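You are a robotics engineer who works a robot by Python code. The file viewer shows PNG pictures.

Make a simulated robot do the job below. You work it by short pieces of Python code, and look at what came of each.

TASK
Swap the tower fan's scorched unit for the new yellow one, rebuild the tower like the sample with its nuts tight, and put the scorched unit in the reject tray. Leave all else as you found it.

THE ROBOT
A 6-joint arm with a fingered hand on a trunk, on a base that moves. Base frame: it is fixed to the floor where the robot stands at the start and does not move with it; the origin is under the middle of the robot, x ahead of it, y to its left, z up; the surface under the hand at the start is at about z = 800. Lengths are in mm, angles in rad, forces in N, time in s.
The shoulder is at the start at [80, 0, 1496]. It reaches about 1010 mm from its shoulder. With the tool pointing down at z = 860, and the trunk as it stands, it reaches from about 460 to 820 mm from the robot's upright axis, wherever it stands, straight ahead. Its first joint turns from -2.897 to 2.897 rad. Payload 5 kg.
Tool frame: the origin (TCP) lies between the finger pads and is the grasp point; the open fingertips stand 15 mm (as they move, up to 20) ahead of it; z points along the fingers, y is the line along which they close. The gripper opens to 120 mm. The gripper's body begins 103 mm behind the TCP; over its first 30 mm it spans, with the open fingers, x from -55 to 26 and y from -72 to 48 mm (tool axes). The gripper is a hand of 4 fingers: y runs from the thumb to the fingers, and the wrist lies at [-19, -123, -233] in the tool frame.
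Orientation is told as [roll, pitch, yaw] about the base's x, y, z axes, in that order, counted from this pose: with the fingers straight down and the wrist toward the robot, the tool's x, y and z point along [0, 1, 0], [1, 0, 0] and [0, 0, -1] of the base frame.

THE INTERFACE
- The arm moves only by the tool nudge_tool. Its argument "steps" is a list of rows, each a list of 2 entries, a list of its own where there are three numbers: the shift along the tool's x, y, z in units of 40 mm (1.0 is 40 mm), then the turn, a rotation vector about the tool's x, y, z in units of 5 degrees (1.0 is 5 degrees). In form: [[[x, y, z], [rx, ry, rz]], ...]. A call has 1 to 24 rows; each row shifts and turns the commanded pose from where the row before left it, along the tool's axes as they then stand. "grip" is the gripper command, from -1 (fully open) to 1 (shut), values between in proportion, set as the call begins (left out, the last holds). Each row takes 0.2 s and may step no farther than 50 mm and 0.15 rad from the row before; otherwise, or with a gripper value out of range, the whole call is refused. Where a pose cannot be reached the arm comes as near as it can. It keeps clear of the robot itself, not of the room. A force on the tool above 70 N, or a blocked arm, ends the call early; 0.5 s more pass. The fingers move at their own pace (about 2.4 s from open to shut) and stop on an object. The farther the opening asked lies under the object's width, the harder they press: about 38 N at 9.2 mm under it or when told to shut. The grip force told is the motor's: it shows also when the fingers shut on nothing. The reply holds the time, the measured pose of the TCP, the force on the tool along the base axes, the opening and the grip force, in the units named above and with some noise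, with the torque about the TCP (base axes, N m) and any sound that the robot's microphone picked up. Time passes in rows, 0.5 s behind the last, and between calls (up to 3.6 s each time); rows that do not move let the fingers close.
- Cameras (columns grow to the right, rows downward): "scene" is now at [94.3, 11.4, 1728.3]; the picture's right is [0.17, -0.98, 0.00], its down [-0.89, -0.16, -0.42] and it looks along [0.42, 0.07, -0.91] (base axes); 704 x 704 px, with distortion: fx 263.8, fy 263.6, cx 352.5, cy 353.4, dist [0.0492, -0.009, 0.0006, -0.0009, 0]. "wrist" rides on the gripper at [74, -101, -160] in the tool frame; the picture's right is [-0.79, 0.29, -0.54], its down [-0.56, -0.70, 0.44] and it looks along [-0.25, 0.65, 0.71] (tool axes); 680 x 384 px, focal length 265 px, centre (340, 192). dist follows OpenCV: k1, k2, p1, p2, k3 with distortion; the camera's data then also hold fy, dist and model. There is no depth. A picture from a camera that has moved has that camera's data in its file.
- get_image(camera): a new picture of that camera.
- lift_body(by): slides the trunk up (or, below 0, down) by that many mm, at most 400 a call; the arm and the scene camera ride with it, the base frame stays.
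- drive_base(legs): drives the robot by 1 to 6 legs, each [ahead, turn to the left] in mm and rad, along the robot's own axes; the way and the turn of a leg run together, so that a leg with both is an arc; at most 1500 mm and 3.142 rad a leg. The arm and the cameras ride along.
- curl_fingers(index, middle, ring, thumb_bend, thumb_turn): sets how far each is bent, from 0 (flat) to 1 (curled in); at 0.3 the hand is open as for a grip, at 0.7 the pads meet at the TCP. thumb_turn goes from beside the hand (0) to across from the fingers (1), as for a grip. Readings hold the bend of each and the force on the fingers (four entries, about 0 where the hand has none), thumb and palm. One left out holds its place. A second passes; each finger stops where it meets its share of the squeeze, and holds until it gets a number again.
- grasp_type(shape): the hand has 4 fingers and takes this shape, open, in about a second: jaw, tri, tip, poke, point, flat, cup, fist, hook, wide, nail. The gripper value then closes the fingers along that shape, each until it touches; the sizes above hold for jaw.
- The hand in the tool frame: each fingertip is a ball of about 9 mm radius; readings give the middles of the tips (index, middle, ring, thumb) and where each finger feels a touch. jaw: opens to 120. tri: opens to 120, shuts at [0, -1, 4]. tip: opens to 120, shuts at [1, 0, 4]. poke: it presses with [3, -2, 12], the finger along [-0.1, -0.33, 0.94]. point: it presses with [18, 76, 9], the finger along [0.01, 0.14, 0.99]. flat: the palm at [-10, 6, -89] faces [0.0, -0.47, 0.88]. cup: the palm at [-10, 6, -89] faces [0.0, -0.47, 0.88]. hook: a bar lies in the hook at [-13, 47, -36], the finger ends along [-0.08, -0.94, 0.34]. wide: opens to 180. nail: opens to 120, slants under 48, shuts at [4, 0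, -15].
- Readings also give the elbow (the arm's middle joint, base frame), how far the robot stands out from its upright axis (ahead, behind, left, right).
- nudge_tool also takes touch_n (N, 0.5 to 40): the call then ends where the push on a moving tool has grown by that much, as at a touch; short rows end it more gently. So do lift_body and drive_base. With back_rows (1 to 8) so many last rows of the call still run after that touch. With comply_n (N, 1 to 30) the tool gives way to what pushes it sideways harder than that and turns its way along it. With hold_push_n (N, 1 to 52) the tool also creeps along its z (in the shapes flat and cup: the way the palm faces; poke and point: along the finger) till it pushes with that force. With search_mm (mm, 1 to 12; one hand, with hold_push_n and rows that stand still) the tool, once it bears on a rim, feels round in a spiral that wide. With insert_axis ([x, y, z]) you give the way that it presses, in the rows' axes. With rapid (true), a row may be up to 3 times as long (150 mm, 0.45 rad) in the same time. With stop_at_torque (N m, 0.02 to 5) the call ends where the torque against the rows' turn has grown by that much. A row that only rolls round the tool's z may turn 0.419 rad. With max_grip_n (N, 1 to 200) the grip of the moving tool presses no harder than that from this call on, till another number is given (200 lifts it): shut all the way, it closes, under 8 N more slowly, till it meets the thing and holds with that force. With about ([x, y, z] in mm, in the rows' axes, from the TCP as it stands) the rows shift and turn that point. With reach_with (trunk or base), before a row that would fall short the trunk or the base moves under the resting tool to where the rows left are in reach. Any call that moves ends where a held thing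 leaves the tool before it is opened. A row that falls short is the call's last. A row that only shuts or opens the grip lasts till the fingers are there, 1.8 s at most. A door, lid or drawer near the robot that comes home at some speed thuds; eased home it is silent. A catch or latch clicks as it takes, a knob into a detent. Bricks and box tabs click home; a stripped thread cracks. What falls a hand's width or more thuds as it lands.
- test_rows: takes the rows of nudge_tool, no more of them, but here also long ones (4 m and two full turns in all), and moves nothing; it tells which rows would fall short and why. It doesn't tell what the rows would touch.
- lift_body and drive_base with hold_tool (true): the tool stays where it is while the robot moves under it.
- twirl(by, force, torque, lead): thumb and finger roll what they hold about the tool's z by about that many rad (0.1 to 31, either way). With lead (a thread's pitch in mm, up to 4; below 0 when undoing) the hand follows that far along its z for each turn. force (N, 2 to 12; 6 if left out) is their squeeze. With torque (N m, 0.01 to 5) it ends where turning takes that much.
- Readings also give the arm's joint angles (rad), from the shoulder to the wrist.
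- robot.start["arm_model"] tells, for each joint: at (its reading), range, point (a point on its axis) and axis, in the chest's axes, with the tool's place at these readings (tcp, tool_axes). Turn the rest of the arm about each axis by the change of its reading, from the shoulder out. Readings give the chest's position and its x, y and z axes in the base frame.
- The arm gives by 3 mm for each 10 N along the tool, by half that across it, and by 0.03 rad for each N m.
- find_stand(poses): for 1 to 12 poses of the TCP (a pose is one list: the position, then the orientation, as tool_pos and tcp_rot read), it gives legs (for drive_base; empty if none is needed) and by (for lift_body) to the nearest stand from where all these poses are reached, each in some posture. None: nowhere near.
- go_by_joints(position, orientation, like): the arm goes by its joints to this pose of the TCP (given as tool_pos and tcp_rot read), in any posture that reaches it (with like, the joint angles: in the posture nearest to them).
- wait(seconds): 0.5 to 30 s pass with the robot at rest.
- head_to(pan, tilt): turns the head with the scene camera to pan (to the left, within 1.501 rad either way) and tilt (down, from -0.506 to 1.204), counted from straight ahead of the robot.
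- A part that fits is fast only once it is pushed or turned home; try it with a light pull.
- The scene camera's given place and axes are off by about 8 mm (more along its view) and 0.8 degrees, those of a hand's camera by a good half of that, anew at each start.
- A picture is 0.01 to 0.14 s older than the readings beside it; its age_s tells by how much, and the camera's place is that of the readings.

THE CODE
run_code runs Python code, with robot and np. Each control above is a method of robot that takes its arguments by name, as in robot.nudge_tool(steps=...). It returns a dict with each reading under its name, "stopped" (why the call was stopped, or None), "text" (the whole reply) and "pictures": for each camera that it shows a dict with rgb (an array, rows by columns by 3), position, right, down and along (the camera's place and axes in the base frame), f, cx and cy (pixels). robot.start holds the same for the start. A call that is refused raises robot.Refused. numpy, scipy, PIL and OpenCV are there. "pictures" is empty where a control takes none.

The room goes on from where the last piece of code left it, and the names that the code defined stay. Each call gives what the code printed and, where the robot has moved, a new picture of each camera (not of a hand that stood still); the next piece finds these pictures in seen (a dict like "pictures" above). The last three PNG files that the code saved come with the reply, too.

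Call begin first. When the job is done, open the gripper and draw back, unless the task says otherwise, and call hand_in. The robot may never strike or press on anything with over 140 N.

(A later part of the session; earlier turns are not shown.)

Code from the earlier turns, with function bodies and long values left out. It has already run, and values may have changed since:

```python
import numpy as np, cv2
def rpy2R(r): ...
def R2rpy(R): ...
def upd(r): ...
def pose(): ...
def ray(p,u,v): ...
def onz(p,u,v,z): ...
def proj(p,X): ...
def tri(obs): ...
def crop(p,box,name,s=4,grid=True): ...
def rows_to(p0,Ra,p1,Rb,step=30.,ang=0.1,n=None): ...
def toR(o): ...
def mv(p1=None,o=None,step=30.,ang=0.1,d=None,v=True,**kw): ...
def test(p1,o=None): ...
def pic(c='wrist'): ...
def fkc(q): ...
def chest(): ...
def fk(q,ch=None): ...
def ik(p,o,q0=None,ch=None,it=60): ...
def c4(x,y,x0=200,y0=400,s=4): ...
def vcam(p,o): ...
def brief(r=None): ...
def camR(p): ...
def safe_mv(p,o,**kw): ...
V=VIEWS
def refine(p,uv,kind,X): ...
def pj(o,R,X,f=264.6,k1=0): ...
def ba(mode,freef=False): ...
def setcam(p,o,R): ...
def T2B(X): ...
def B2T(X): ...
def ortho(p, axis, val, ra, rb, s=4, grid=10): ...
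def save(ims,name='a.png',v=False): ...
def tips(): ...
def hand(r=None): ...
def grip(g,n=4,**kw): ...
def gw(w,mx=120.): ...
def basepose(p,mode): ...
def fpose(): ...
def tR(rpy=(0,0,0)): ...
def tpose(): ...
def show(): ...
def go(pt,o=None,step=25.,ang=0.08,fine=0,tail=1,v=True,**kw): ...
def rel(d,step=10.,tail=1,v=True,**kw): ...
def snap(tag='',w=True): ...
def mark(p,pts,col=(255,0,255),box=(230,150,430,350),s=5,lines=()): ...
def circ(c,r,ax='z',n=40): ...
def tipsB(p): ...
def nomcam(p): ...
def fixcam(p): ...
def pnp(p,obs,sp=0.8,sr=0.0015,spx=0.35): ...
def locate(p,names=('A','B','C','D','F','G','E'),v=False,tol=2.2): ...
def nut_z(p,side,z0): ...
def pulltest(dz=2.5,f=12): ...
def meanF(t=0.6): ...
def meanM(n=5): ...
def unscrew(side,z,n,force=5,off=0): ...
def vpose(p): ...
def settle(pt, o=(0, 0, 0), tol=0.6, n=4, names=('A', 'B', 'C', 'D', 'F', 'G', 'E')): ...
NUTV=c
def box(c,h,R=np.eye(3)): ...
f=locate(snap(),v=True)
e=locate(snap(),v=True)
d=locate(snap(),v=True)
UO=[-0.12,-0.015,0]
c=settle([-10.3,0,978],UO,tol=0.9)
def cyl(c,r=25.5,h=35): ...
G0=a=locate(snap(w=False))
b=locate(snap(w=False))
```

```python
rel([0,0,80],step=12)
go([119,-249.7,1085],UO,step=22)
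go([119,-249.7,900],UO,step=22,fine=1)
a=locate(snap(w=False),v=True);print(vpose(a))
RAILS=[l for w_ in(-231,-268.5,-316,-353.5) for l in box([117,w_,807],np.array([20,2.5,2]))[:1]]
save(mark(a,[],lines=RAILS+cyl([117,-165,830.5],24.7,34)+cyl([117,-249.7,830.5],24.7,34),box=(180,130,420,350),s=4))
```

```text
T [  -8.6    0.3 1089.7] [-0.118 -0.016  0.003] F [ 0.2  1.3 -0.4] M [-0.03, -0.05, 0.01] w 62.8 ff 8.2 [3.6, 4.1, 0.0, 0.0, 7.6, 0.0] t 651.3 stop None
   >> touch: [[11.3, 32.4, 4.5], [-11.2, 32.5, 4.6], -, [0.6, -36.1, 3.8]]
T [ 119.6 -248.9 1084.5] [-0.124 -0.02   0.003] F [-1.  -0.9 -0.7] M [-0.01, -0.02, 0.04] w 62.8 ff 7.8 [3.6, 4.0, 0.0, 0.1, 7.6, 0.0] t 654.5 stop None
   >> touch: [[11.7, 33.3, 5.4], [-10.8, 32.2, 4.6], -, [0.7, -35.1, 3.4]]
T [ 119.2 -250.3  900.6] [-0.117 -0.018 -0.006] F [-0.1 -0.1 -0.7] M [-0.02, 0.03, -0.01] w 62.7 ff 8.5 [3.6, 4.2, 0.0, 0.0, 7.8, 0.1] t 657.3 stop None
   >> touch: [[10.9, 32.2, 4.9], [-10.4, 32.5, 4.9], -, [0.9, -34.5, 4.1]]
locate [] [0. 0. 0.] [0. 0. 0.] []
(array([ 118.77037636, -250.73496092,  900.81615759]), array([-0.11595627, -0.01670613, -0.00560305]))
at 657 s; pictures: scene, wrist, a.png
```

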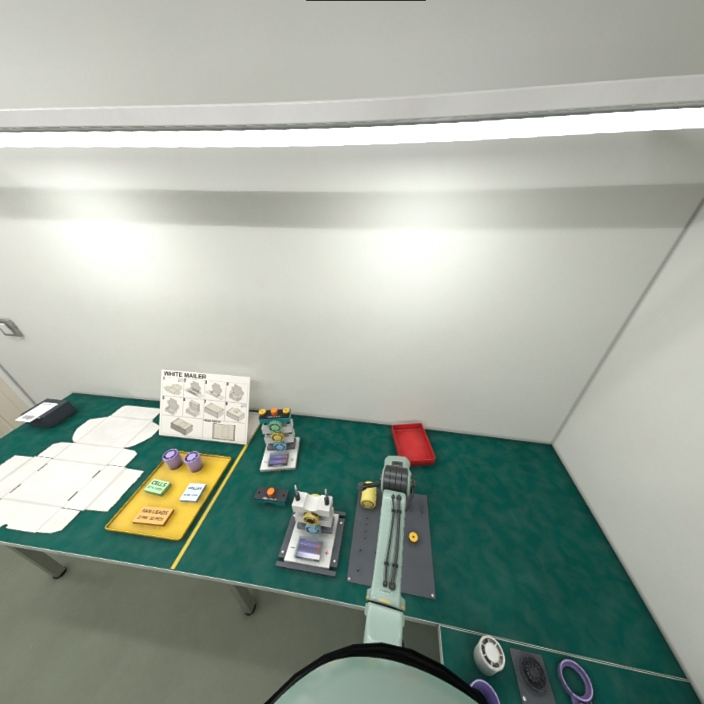

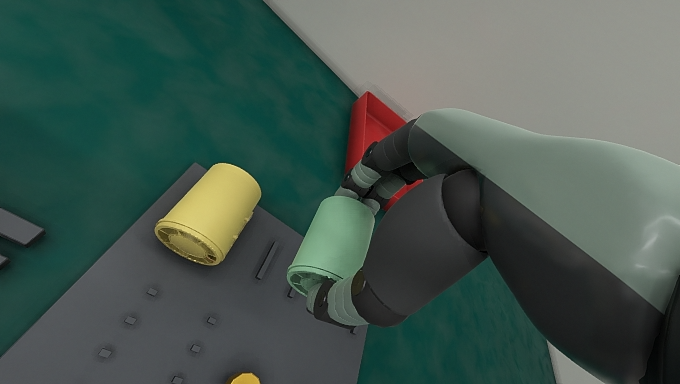

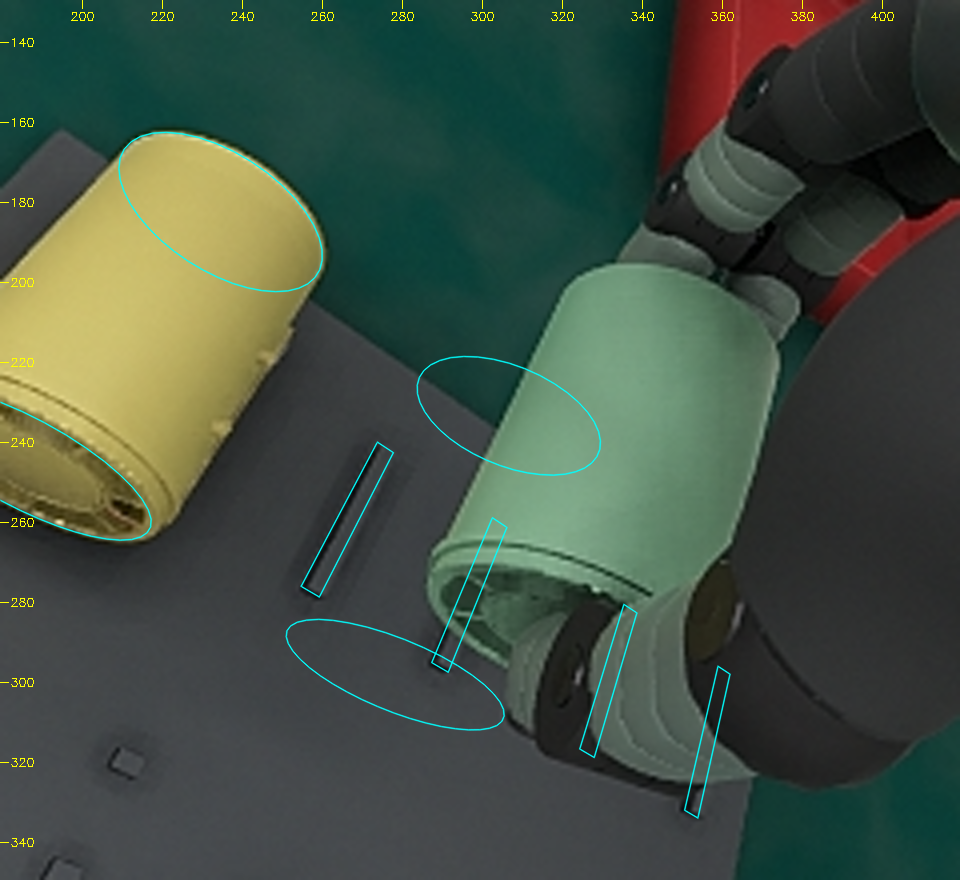

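```python
go([119,-250.2,850],UO,step=12,fine=1,touch_n=4)
r=rel([0,0,-16],step=1,touch_n=2,tail=0);print(meanF())
a=snap(w=False);GREENP=vpose(a)[0];print(GREENP)
if abs(tpose()[0][2]-839.5)<3:
    grip(gw(92),5);b=snap(w=False);rel([0,0,50],step=10);c=snap(w=False)
    save([mark(x,[],lines=cyl([117,-250,830.5],24.7,34),box=(240,170,400,340),s=2.5) for x in (a,b,c)])
```

```text
T [ 119.3 -251.1  850.8] [-0.125 -0.017  0.003] F [-0.5 -0.4  0.1] M [0.0, -0.01, 0.02] w 62.7 ff 7.9 [3.6, 4.1, 0.0, 0.0, 7.8, 0.0] t 660.3 stop None
   >> touch: [[12.0, 33.6, 4.8], [-10.9, 33.0, 5.2], -, [0.5, -35.5, 3.8]]
T [ 119.7 -251.   841.5] [-0.125 -0.015  0.003] F [-0.2 -0.2  0.5] M [0.02, 0.04, 0.0] w 62.7 ff 8.3 [3.7, 4.2, 0.1, 0.0, 8.0, 0.1] t 663.3 stop stopped in row 12: the force on the tool changed by as much as was asked; the commanded pose now lies on the row's line, as far along as the tool got
   >> touch: [[10.6, 32.8, 4.6], [-10.9, 33.3, 5.3], -, [0.7, -35.2, 3.5]]
   >> stopped in row 12: the force on the tool changed by as much as was asked; the commanded pose now lies on the row's line, as far along as the tool got
[-0.32189383  0.23682137  0.48      ]
[ 119.20094762 -251.302284    841.39255004]
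T [ 119.1 -251.2  890.7] [-0.125 -0.017  0.002] F [-0.8  0.4 -0.4] M [-0.01, 0.0, -0.01] w 93.8 ff 0.0 [0.0, 0.1, 0.0, 0.0, 0.0, 0.0] t 667.6 stop None
at 668 s; pictures: scene, wrist, a.png
```

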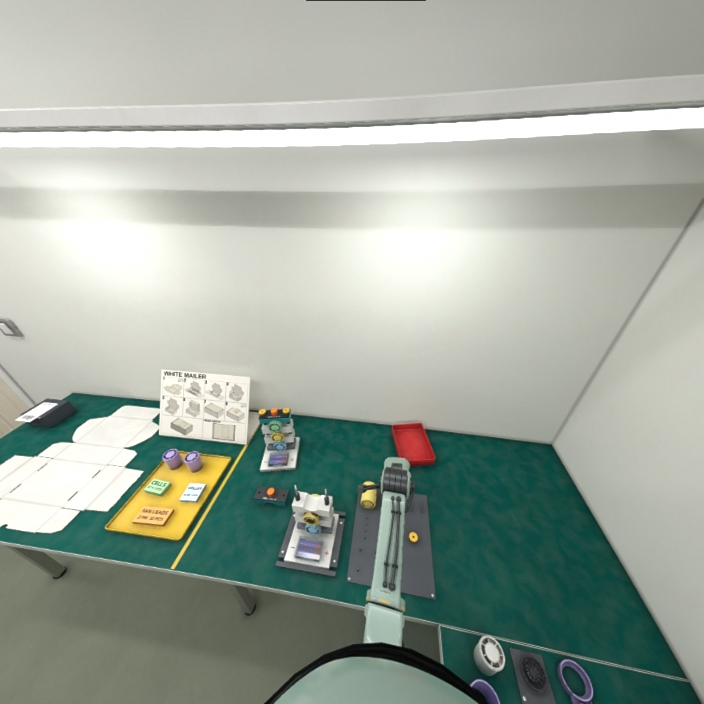

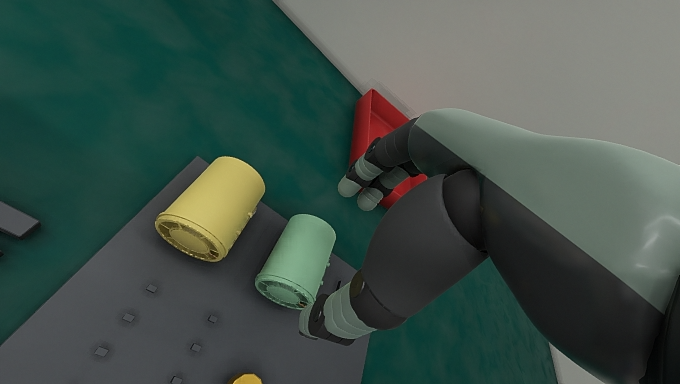

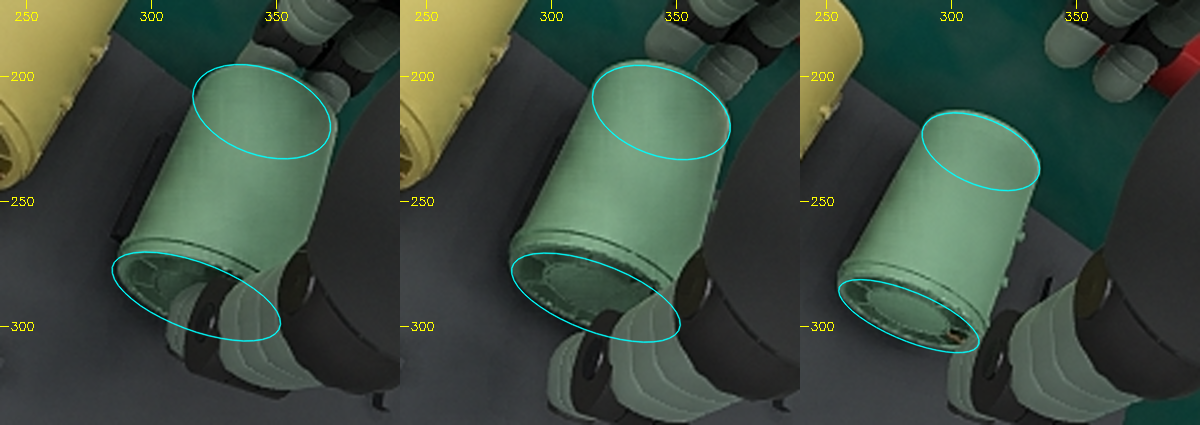

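```python
go([100,-240,1080],[0,0,0],step=30,v=False)
upd(robot.grasp_type(shape='tip'));grip(gw(34),5,max_grip_n=200)
SO=[0.12,-0.02,0]
go([0,-46,1075],SO,step=25,v=False)
c=settle([-0.3,-46,1050],SO,tol=1.0)
go([0.4,-45.6,978.5],SO,step=5,touch_n=2.5)
c=settle([-0.3,-45.6,978],SO,tol=0.8)
def spc(c,r=7,h=12.5): c=np.array(c,float);return [circ(c+[0,0,h],r),circ(c-[0,0,h],r)]
save(mark(c,tipsB(c),lines=spc([-.3,-46,969]),box=(270,190,400,300),s=6))
```

```text
settled 3 [  -0.3  -45.3 1050.7] [ 0.123 -0.02  -0.002]
T [  0.1 -46.6 977.5] [ 0.123 -0.02  -0.   ] F [-0.3 -0.3  0.8] M [-0.01, -0.01, 0.0] w 33.9 ff 0.0 [0.1, 0.1, 0.0, 0.0, 0.0, 0.1] t 681.8 stop None
settled 1 [ -1.1 -45.6 977.6] [ 0.115 -0.02  -0.001]
at 682 s; pictures: scene, wrist, a.png
```

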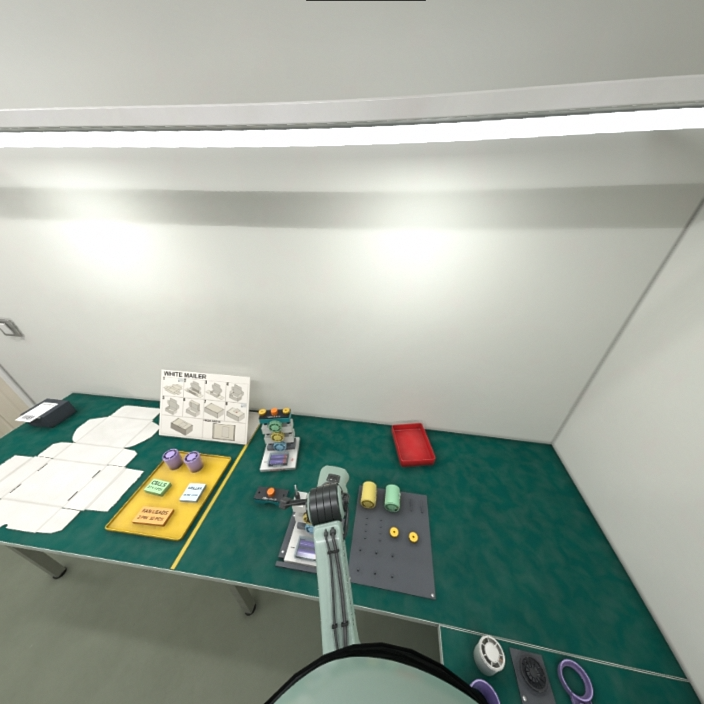

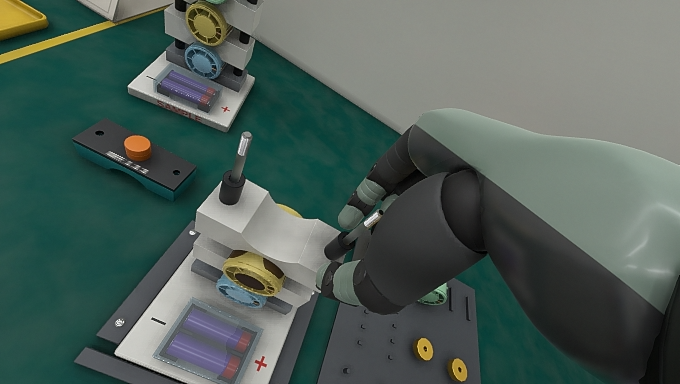

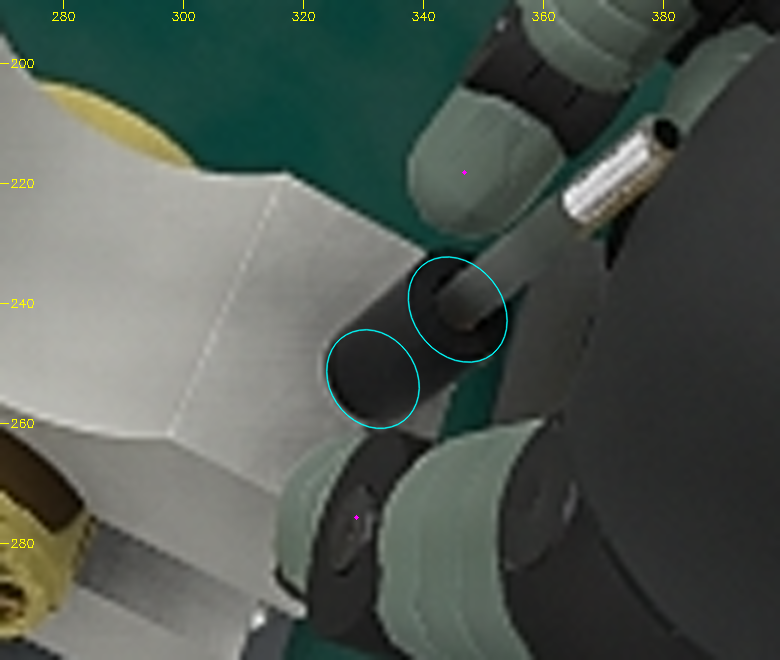

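```python
rel([0.6,-0.6,0],v=False)
grip(1,8,max_grip_n=2.5);show();hand();SP0=a=locate(snap(w=False));print(vpose(a))
rel([0,0,8],step=2,tail=2)
rel([0,0,16],step=3,tail=2);b=locate(snap(w=False));print(vpose(b))
save([mark(x,tipsB(x),lines=spc([-.3,-46,969+dz]),box=(290,200,390,290),s=6) for x,dz in((a,0),(b,24))])
```

```text
T [  0.8 -46.6 978.5] [ 0.114 -0.022 -0.   ] F [-0.9  0.5  0.3] M [0.02, 0.03, 0.03] w 11.1 ff 3.3 [2.3, 0.1, 0.0, 0.0, 2.4, 0.0] t 685.4 stop None
   >> mean force: [-0.23, 0.06, 0.15]
   >> touch: [[-1.4, 8.1, 4.5], -, -, [-1.2, -6.7, 3.7]]
tip w 11.1 ff 3.3 bend [0.65, 0.96, 0.97, 0.67, 1.0] tips [[1.8, 14.7, 4.9], [-10.7, -4.1, -60.5], [-33.3, -6.6, -70.5], [0.7, -15.2, 4.0]] forces [2.3, 0.1, 0.0, 0.0, 2.4, 0.0]
(array([ -0.1408508 , -46.42675871, 977.51314732]), array([ 0.11417977, -0.02112725, -0.00084931]))
T [  0.7 -46.8 986.3] [ 0.114 -0.022 -0.001] F [ 0.8  0.1 -0.8] M [0.0, 0.03, 0.01] w 11.1 ff 2.5 [2.2, 0.0, 0.0, 0.0, 2.5, 0.1] t 686.7 stop None
   >> mean force: [-0.07, 0.13, -0.21]
   >> touch: [[-0.7, 7.9, 4.3], -, -, [-1.5, -8.0, 4.0]]
T [   1.3  -46.6 1001.8] [ 0.113 -0.02  -0.   ] F [ 0.1 -0.2  0.4] M [-0.03, -0.02, 0.03] w 11.0 ff 2.8 [2.3, 0.0, 0.0, 0.0, 2.8, 0.0] t 688.4 stop None
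   >> mean force: [0.1, 0.11, -0.03]
   >> touch: [[-1.2, 8.0, 4.2], -, -, [-0.2, -7.4, 4.2]]
(array([   0.22195693,  -46.61132102, 1001.92958842]), array([ 0.11314345, -0.02040664, -0.00116263]))
at 688 s; pictures: scene, wrist, a.png
```

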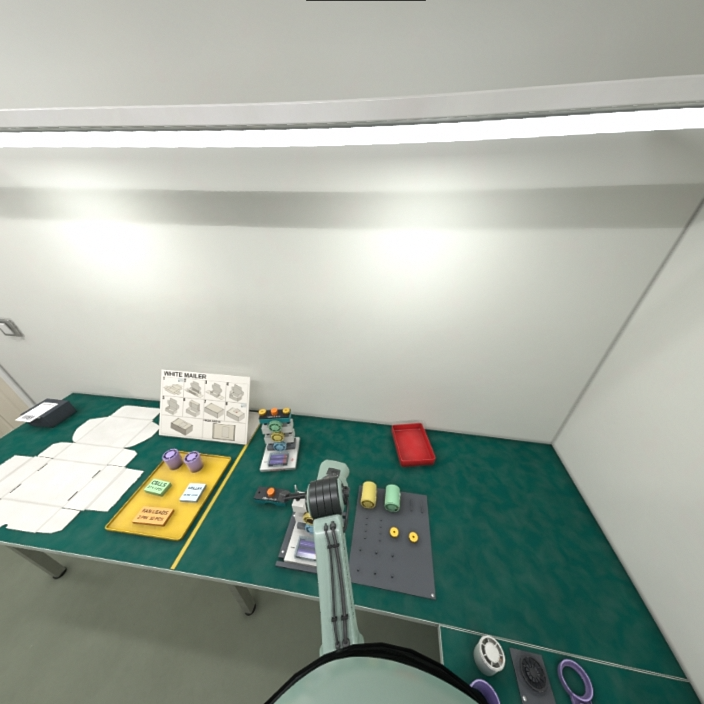

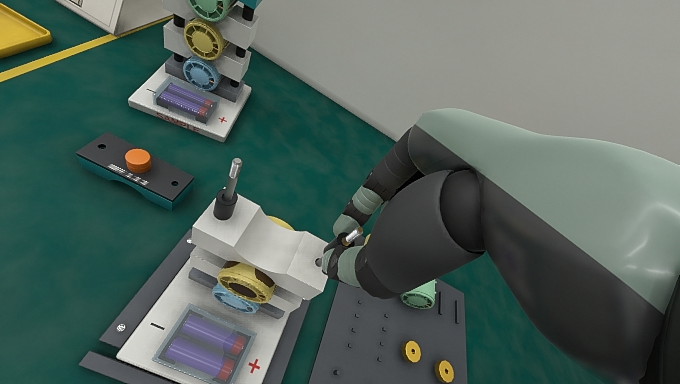

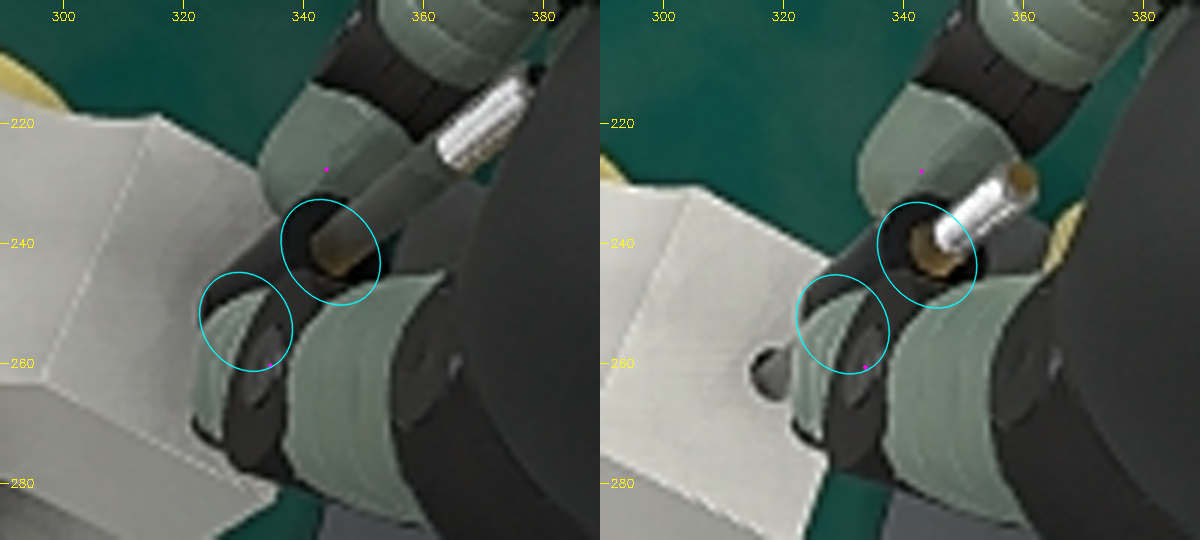

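```python
rel([0,0,36],step=4,tail=1);rel([0,0,24],step=4,tail=1)
SP1=a=locate(snap(w=False));print(vpose(a))
go([-30,-200,1062],SO,step=22)
go([-30,-205,900],SO,step=22)
b=locate(snap(w=False),v=True)
go([-45,-205,852],SO,step=12,fine=1,touch_n=3)
c=locate(snap(w=False),v=True);print(vpose(c))
PINS=[(u,w) for u in(-45,-95) for w in(-155,-205,-255)]
save([mark(x,[],lines=[circ([*p,z],3) for p in PINS for z in (805,815)],box=(190,190,390,384),s=3) for x in(b,c)],'a.png')
save([ortho(x,'z',815,(140,270),(-110,-30),s=4) for x in (V[7],V[5],NUTV,b)],'b.png',v=True)
```

```text
T [   1.4  -46.8 1040. ] [ 0.114 -0.022 -0.002] F [-0.4  0.1  0. ] M [0.03, 0.01, 0.03] w 11.5 ff 2.6 [2.5, 0.0, 0.0, 0.0, 2.6, 0.1] t 690.9 stop None
   >> touch: [[1.3, 7.9, 4.6], -, -, [0.0, -5.7, 4.4]]
T [   0.8  -47.  1062.6] [ 0.113 -0.021 -0.001] F [ 0.4 -0.   0.6] M [-0.02, -0.02, 0.0] w 11.5 ff 2.5 [2.4, 0.0, 0.0, 0.0, 2.5, 0.0] t 692.3 stop None
   >> touch: [[-0.6, 7.5, 4.3], -, -, [0.1, -5.7, 3.8]]
(array([   0.01448567,  -46.70486275, 1062.67119145]), array([ 0.11373781, -0.02029507, -0.00119799]))
T [ -31.2 -199.8 1060.6] [ 0.123 -0.023  0.004] F [0.4 0.2 0.1] M [-0.03, -0.01, 0.02] w 11.5 ff 2.2 [2.4, 0.1, 0.0, 0.1, 2.6, 0.0] t 694.3 stop None
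   >> touch: [[0.4, 7.8, 3.8], -, -, [-0.1, -6.1, 3.6]]
T [ -28.  -205.   901.5] [ 0.122 -0.017 -0.006] F [-0.6  0.9  0.8] M [-0.04, 0.02, 0.01] w 11.5 ff 1.9 [2.4, 0.0, 0.0, 0.0, 2.5, 0.1] t 696.3 stop None
   >> touch: [[0.2, 7.1, 4.0], -, -, [0.2, -6.4, 4.5]]
locate ['A', 'B', 'E'] [-0.55  0.19 -0.64] [-0.   0.8  1.2] [[-0.4, 0.0], [-0.3, 0.3], [0.6, -0.1]]
T [ -45.2 -205.1  852. ] [ 0.121 -0.02   0.002] F [ 0.5 -0.4  0.4] M [-0.03, 0.0, 0.02] w 11.5 ff 2.3 [2.3, 0.0, 0.1, 0.0, 2.4, 0.0] t 699.0 stop None
   >> touch: [[-0.4, 7.9, 3.6], -, -, [0.4, -5.8, 3.9]]
locate ['E'] [0. 0. 0.] [0. 0. 0.] [[-1.1, 1.6]]
(array([ -45.65628501, -205.26796277,  852.11155797]), array([ 0.12062021, -0.01917338,  0.00246857]))
at 699 s; pictures: scene, wrist, a.png, b.png
```

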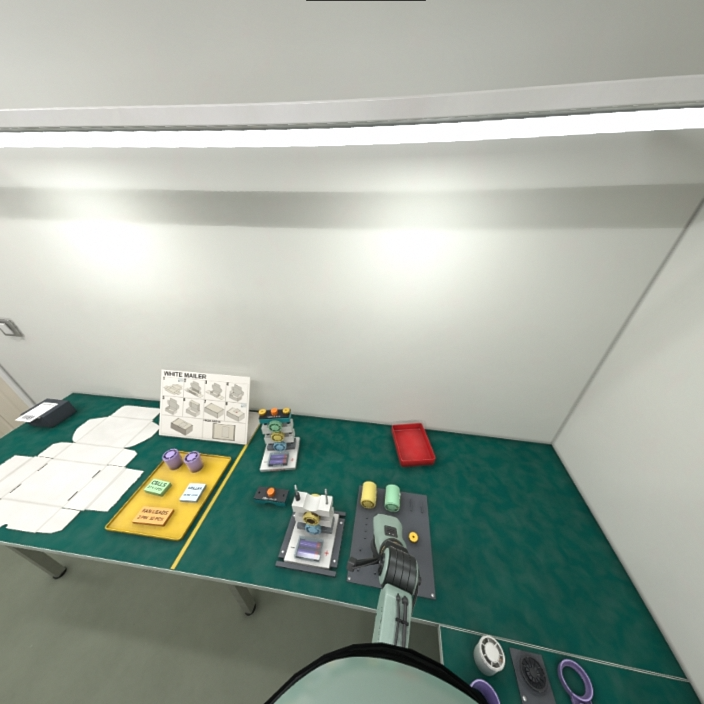

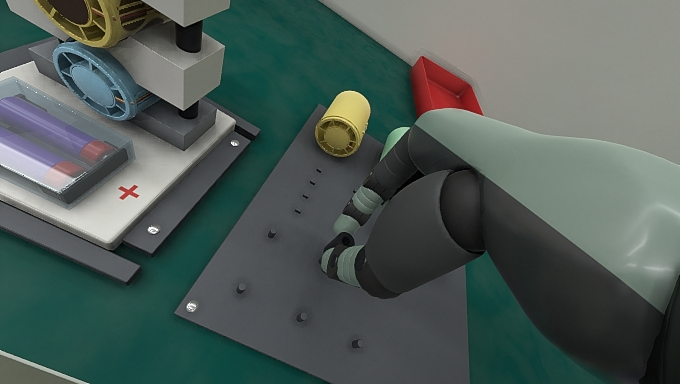

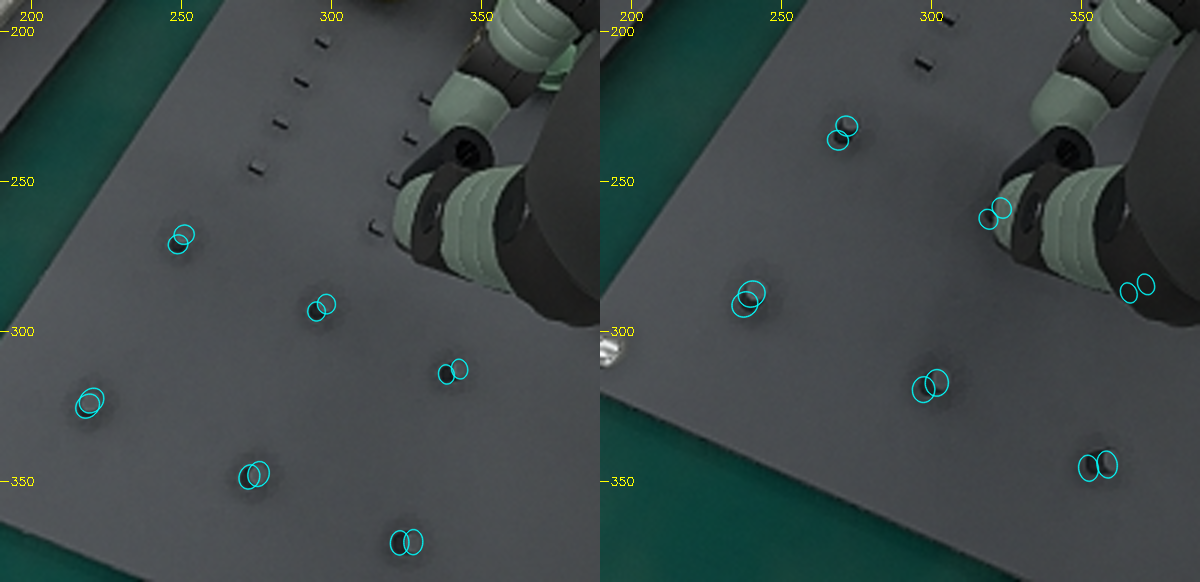

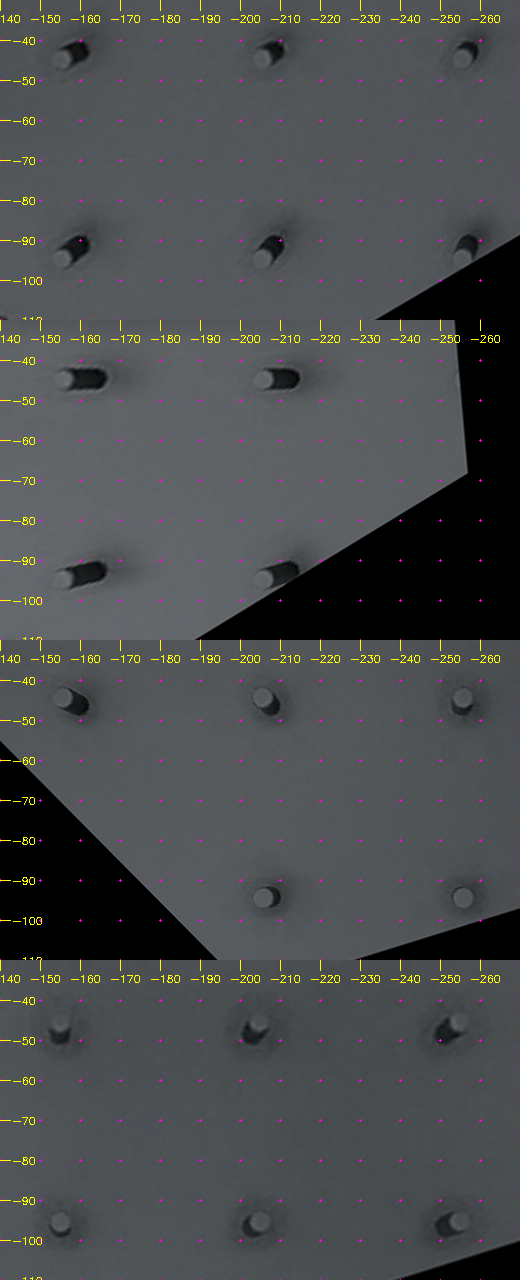

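```python
def onT(p,u,v,z): return B2T(onz(p,u,v,z))
PINS=[(u,w) for u in(-44.6,-94.5) for w in(-155.4,-205.4,-255.4)]
go([-45,-205.5,841],SO,step=6,fine=1,touch_n=3)
c=locate(snap(w=False),v=True,tol=4);p,o=vpose(c);print(p,o)
def enh(p,g=1.8):
    q=dict(p);q['rgb']=(255*(p['rgb']/255.)**(1/g)).astype(np.uint8);return q
save([mark(enh(c),[],lines=[circ([*q,815],2.5) for q in PINS]+spc(p+[.3,.4,-8.5])+[circ(p+[.3,.4,4],3.5)],box=(260,205,370,335),s=8)],'a.png')
```

```text
T [ -45.4 -206.7  841.1] [ 0.12  -0.019  0.002] F [ 0.7  1.  -0.1] M [0.04, -0.02, -0.04] w 11.2 ff 2.3 [2.5, 0.1, 0.1, 0.0, 2.7, 0.0] t 700.6 stop None
   >> touch: [[-0.7, 8.3, 3.1], -, -, [-0.9, -6.7, 3.6]]
locate ['A', 'B', 'F', 'E'] [-0.43  0.37 -0.54] [-0.1  0.7  2.2] [[0.3, -0.5], [-0.2, 0.3], [-2.0, 0.4], [0.4, -0.1]]
[ -46.4698308  -205.97632613  840.38831211] [ 0.12017216 -0.01756292  0.00426092]
at 701 s; pictures: scene, wrist, a.png
```

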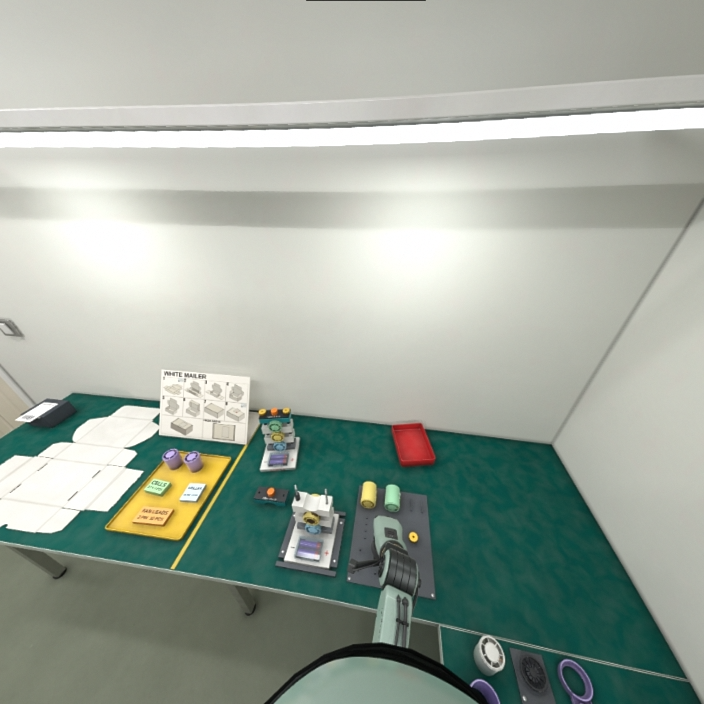

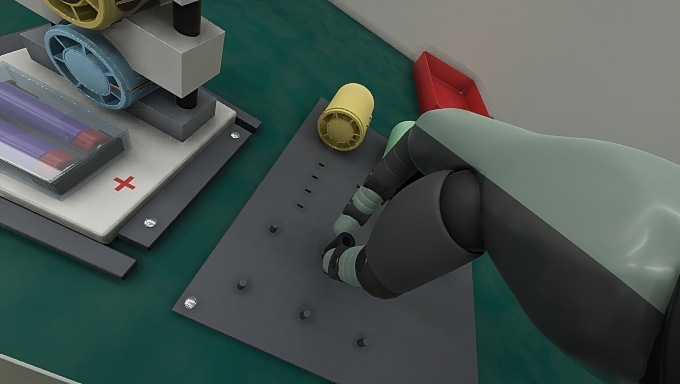

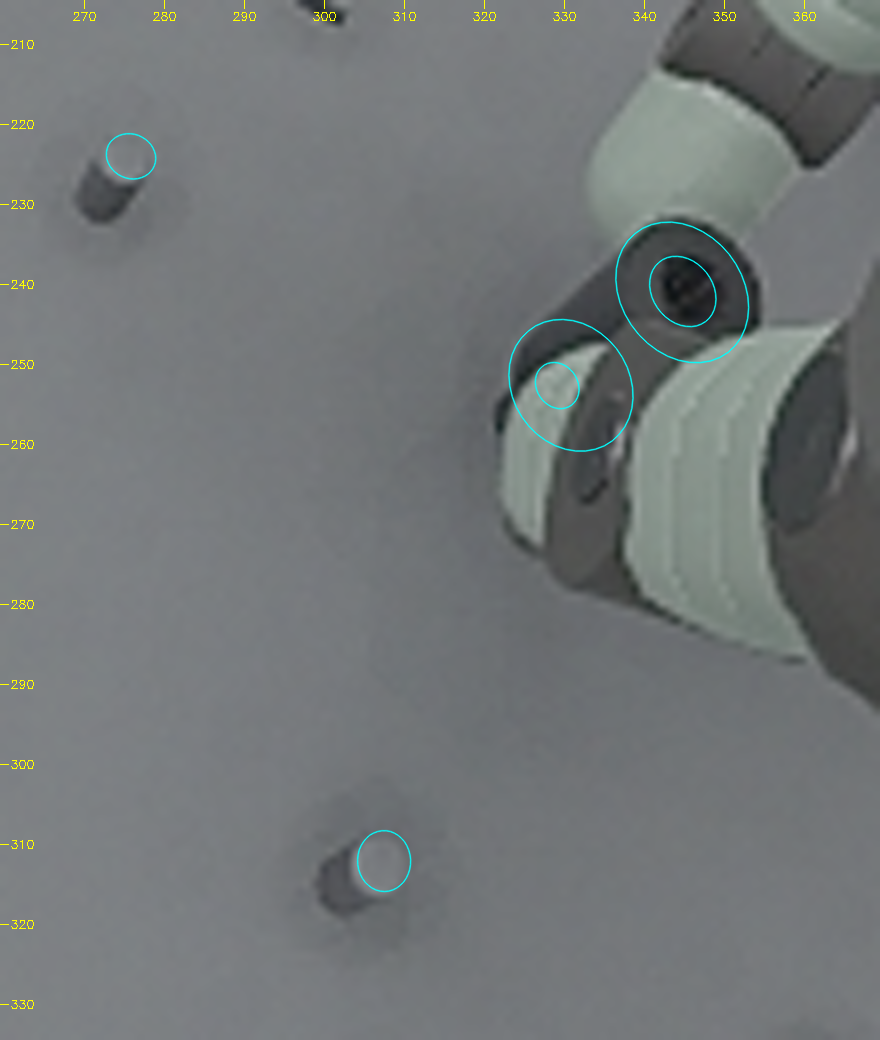

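```python
rel([1.2,0.3,-2],step=1)
c=locate(snap(w=False),tol=4);print(vpose(c))
r=rel([0,0,-16],step=0.8,touch_n=1.2,tail=0);print(meanF())
d=locate(snap(w=False),tol=4);p=vpose(d)[0];print(vpose(d))
save([mark(enh(x),[],lines=spc([-45,-205.2,817.5]),box=(300,210,370,280),s=8) for x in (c,d)],'a.png')
```

```text
T [ -43.6 -205.1  839.8] [ 0.121 -0.021  0.003] F [ 0.2  0.5 -0.2] M [0.0, 0.0, 0.0] w 11.3 ff 2.3 [2.5, 0.1, 0.0, 0.0, 2.7, 0.1] t 701.8 stop None
   >> touch: [[0.4, 8.2, 4.1], -, -, [-1.4, -6.3, 4.0]]
(array([ -45.53808749, -205.06200087,  838.84401444]), array([ 0.12055239, -0.01850872,  0.00410661]))
T [ -43.1 -205.6  826.8] [ 0.115 -0.025  0.003] F [0.8 0.5 1. ] M [0.02, -0.02, 0.03] w 11.4 ff 2.8 [2.8, 0.0, 0.0, 0.0, 3.0, 0.0] t 705.8 stop stopped in row 18: the force on the tool changed by as much as was asked; the commanded pose now lies on the row's line, as far along as the tool got
   >> touch: [[0.1, 7.5, 3.4], -, -, [0.2, -6.7, 3.6]]
   >> stopped in row 18: the force on the tool changed by as much as was asked; the commanded pose now lies on the row's line, as far along as the tool got
[-0.45871403  0.52884916  0.86      ]
(array([ -44.6160852 , -205.51502491,  826.07135842]), array([ 0.11576731, -0.02347987,  0.00450402]))
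at 706 s; pictures: scene, wrist, a.png
```

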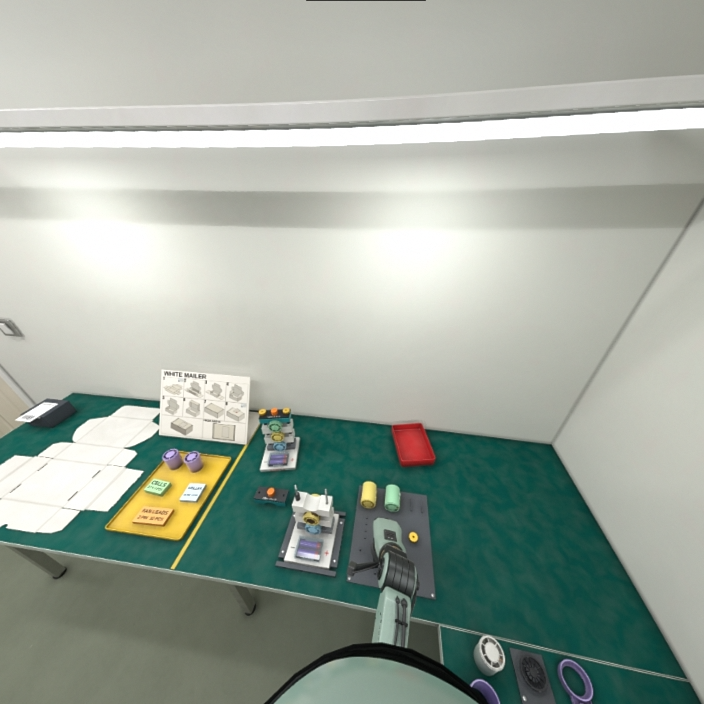

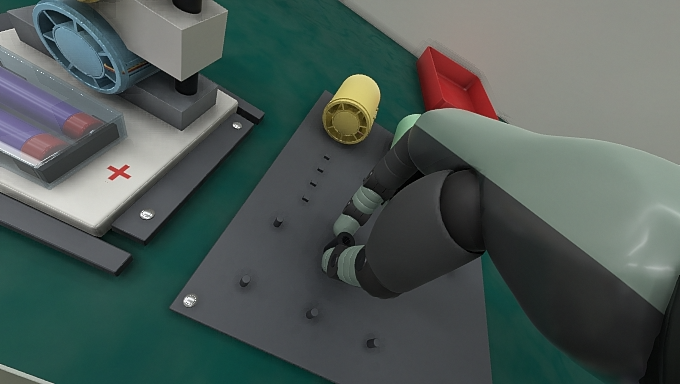

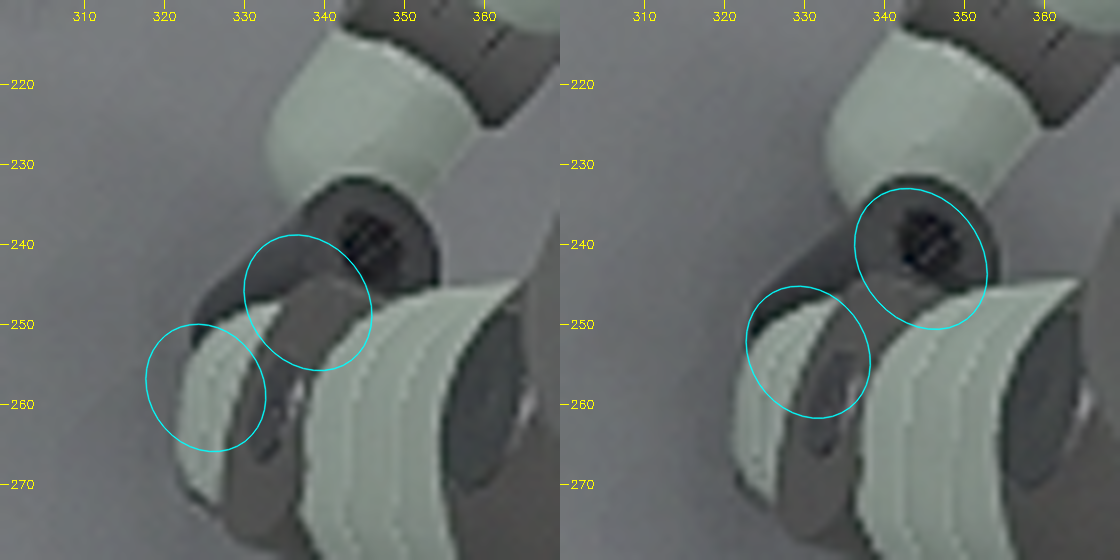

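```python
grip(gw(34),4);a=locate(snap(w=False),tol=4);rel([0,0,45],step=8);b=locate(snap(w=False),tol=4)
save([mark(enh(x),[],lines=spc([-45,-205.2,817.5]),box=(290,210,370,280),s=7) for x in (a,b)],'a.png')
go([-30,-205,1075],SO,step=30,v=False)
go([0,46,1075],SO,step=25,v=False)
c=settle([-0.3,45.3,1050],SO,tol=1.0)
go([0.4,45.3,978.5],SO,step=5,touch_n=2.5)
c=settle([-0.3,45.2,978],SO,tol=0.8)
save(mark(enh(c,1.4),tipsB(c),lines=spc([-.3,45.8,969]),box=(270,190,400,300),s=6),'b.png')
```

```text
T [ -44.8 -204.   869.5] [ 0.116 -0.024  0.004] F [-0.2 -0.4  0.3] M [0.02, 0.0, 0.01] w 33.7 ff 0.0 [0.0, 0.1, 0.0, 0.1, 0.0, 0.0] t 709.9 stop None
settled 4 [   0.1   46.2 1050.3] [ 0.115 -0.015  0.006]
T [  1.5  44.1 978.2] [ 0.114 -0.018  0.001] F [ 0.4  0.7 -0.2] M [-0.04, -0.01, -0.02] w 33.7 ff 0.1 [0.0, 0.0, 0.0, 0.0, 0.0, 0.0] t 720.9 stop None
settled 2 [ -0.6  45.9 978. ] [ 0.125 -0.018  0.   ]
at 722 s; pictures: scene, wrist, a.png, b.png
```

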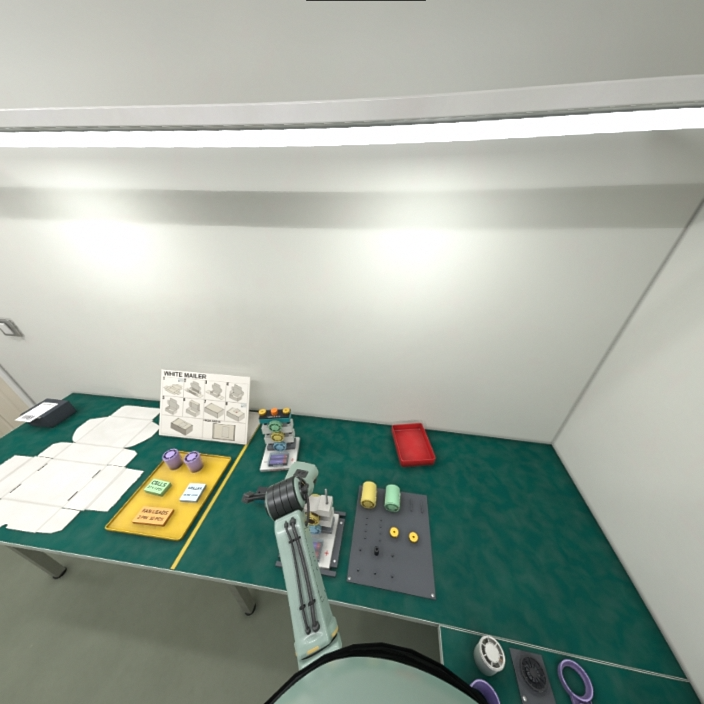

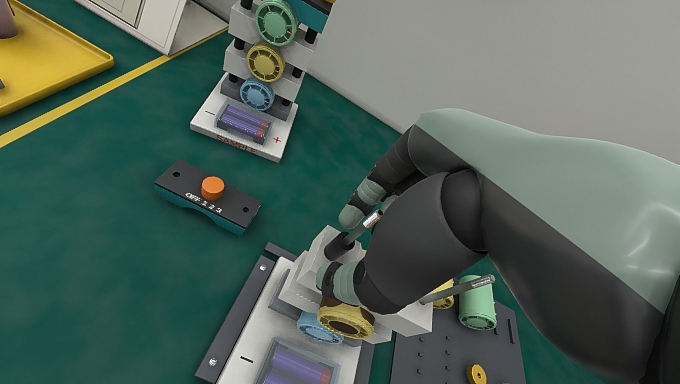

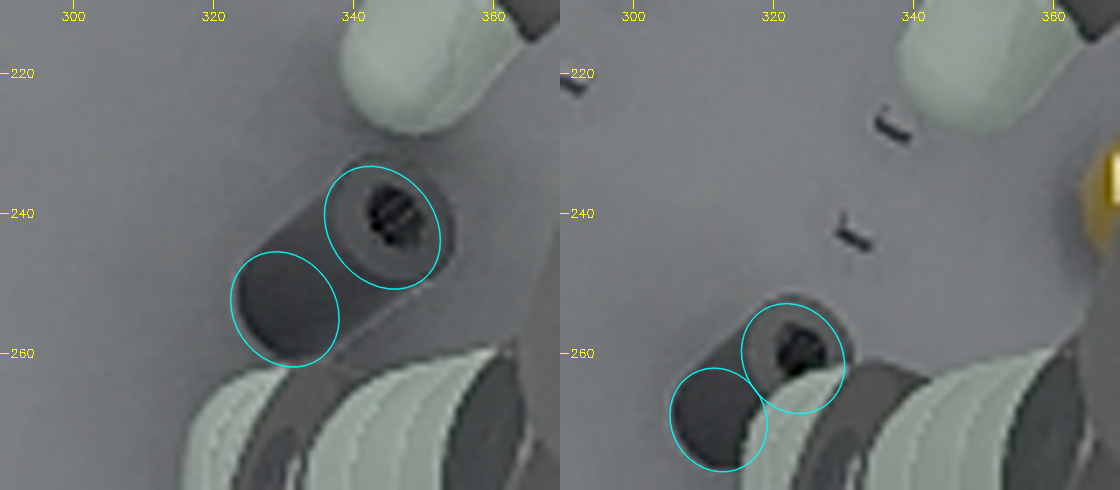

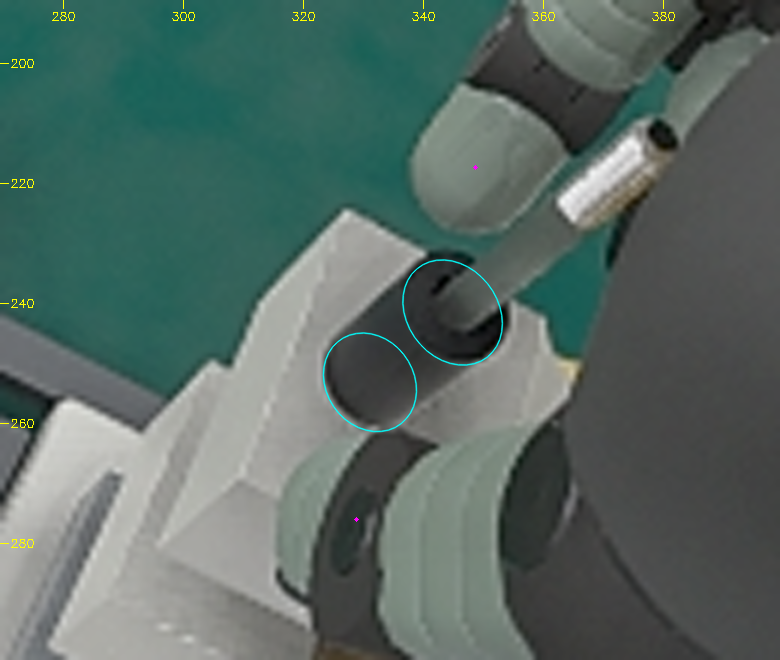

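```python
def spc(c,r=7,h=13.2): c=np.array(c,float);return [circ(c+[0,0,h],r),circ(c-[0,0,h],r)]
rel([0.5,-0.6,0],v=False)
grip(1,8,max_grip_n=2.5);show();a=locate(snap(w=False));print(vpose(a))
rel([0,0,24],step=3,tail=2)
rel([0,0,36],step=4,tail=1);rel([0,0,26],step=4,tail=1)
a=locate(snap(w=False));print(vpose(a))
go([-30,-170,1064],SO,step=22)
go([-44,-156,900],SO,step=22)
go([-44,-155.5,841],SO,step=8,fine=1,touch_n=3)
c=locate(snap(w=False),v=True,tol=4);p,o=vpose(c);print(p,o)
save([mark(enh(c),[],lines=[circ([*q,815],2.5) for q in PINS]+spc(p+[.3,.4,-7.8])+[circ(p+[.3,.4,5.4],3.5)],box=(280,205,390,350),s=7)],'a.png')
```

```text
T [  0.4  45.2 978.2] [ 0.124 -0.02   0.001] F [-0.5  0.9  1.5] M [0.0, -0.03, -0.01] w 10.1 ff 2.1 [2.0, 0.0, 0.0, 0.1, 2.1, 0.0] t 725.0 stop None
   >> mean force: [0.09, -0.12, -0.03]
   >> touch: [[-0.3, 7.9, 4.9], -, -, [-0.5, -7.4, 4.0]]
(array([ -0.27935161,  44.70027276, 977.93164086]), array([ 0.12419024, -0.01871009,  0.0009121 ]))
T [   0.8   44.5 1001.5] [ 0.113 -0.011  0.001] F [-0.5  0.4  0.5] M [-0.03, 0.01, 0.03] w 10.1 ff 2.1 [2.0, 0.0, 0.1, 0.1, 2.2, 0.1] t 727.1 stop None
   >> mean force: [-0.15, 0.04, 0.16]
   >> touch: [[-0.1, 8.1, 4.7], -, -, [0.0, -7.4, 4.0]]
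T [   0.3   45.6 1038.1] [ 0.115 -0.013  0.003] F [-0.3  0.  -0.2] M [-0.02, 0.02, -0.02] w 10.1 ff 2.6 [2.0, 0.0, 0.0, 0.1, 2.1, 0.0] t 729.2 stop None
   >> touch: [[0.3, 6.9, 5.4], -, -, [-0.5, -7.2, 4.5]]
T [   0.1   44.  1064.7] [ 0.114 -0.012  0.   ] F [-0.4  0.4 -0.6] M [-0.01, 0.03, -0.02] w 10.6 ff 1.8 [2.1, 0.0, 0.0, 0.0, 2.4, 0.0] t 730.9 stop None
   >> touch: [[-0.6, 7.6, 5.1], -, -, [-0.3, -6.9, 3.7]]
(array([  -0.67705979,   44.48017157, 1064.53360082]), array([ 0.1143305 , -0.01231711,  0.00072686]))
T [ -30.7 -167.  1063.1] [ 0.127 -0.024 -0.001] F [-0.6 -0.5  0.2] M [-0.01, -0.02, 0.01] w 10.6 ff 2.6 [2.1, 0.0, 0.0, 0.1, 2.1, 0.0] t 733.4 stop None
   >> touch: [[-0.4, 7.9, 4.9], -, -, [0.0, -7.2, 3.8]]
T [ -45.9 -158.3  897.9] [ 0.118 -0.02  -0.004] F [0.4 0.3 0.2] M [0.0, 0.03, 0.01] w 10.7 ff 2.7 [2.1, 0.1, 0.0, 0.0, 2.1, 0.0] t 735.6 stop None
   >> touch: [[0.1, 7.5, 4.8], -, -, [-0.3, -7.3, 3.6]]
T [ -43.9 -155.9  841.4] [ 0.124 -0.02  -0.001] F [-0.2  0.5  0.1] M [0.04, -0.01, 0.02] w 11.0 ff 2.5 [2.1, 0.1, 0.0, 0.0, 2.2, 0.0] t 738.9 stop None
   >> touch: [[0.3, 8.2, 5.1], -, -, [1.1, -7.2, 4.2]]
locate ['A', 'B', 'D', 'F', 'E'] [-0.52  0.13 -1.64] [-1.1  0.7 -0.5] [[-0.2, 0.0], [-0.3, -0.4], [1.2, 0.1], [-1.8, 0.3], [0.6, -0.0]]
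[ -44.65653639 -155.77450034  839.96068226] [ 0.12396885 -0.01971747 -0.00167367]
at 739 s; pictures: scene, wrist, a.png
```

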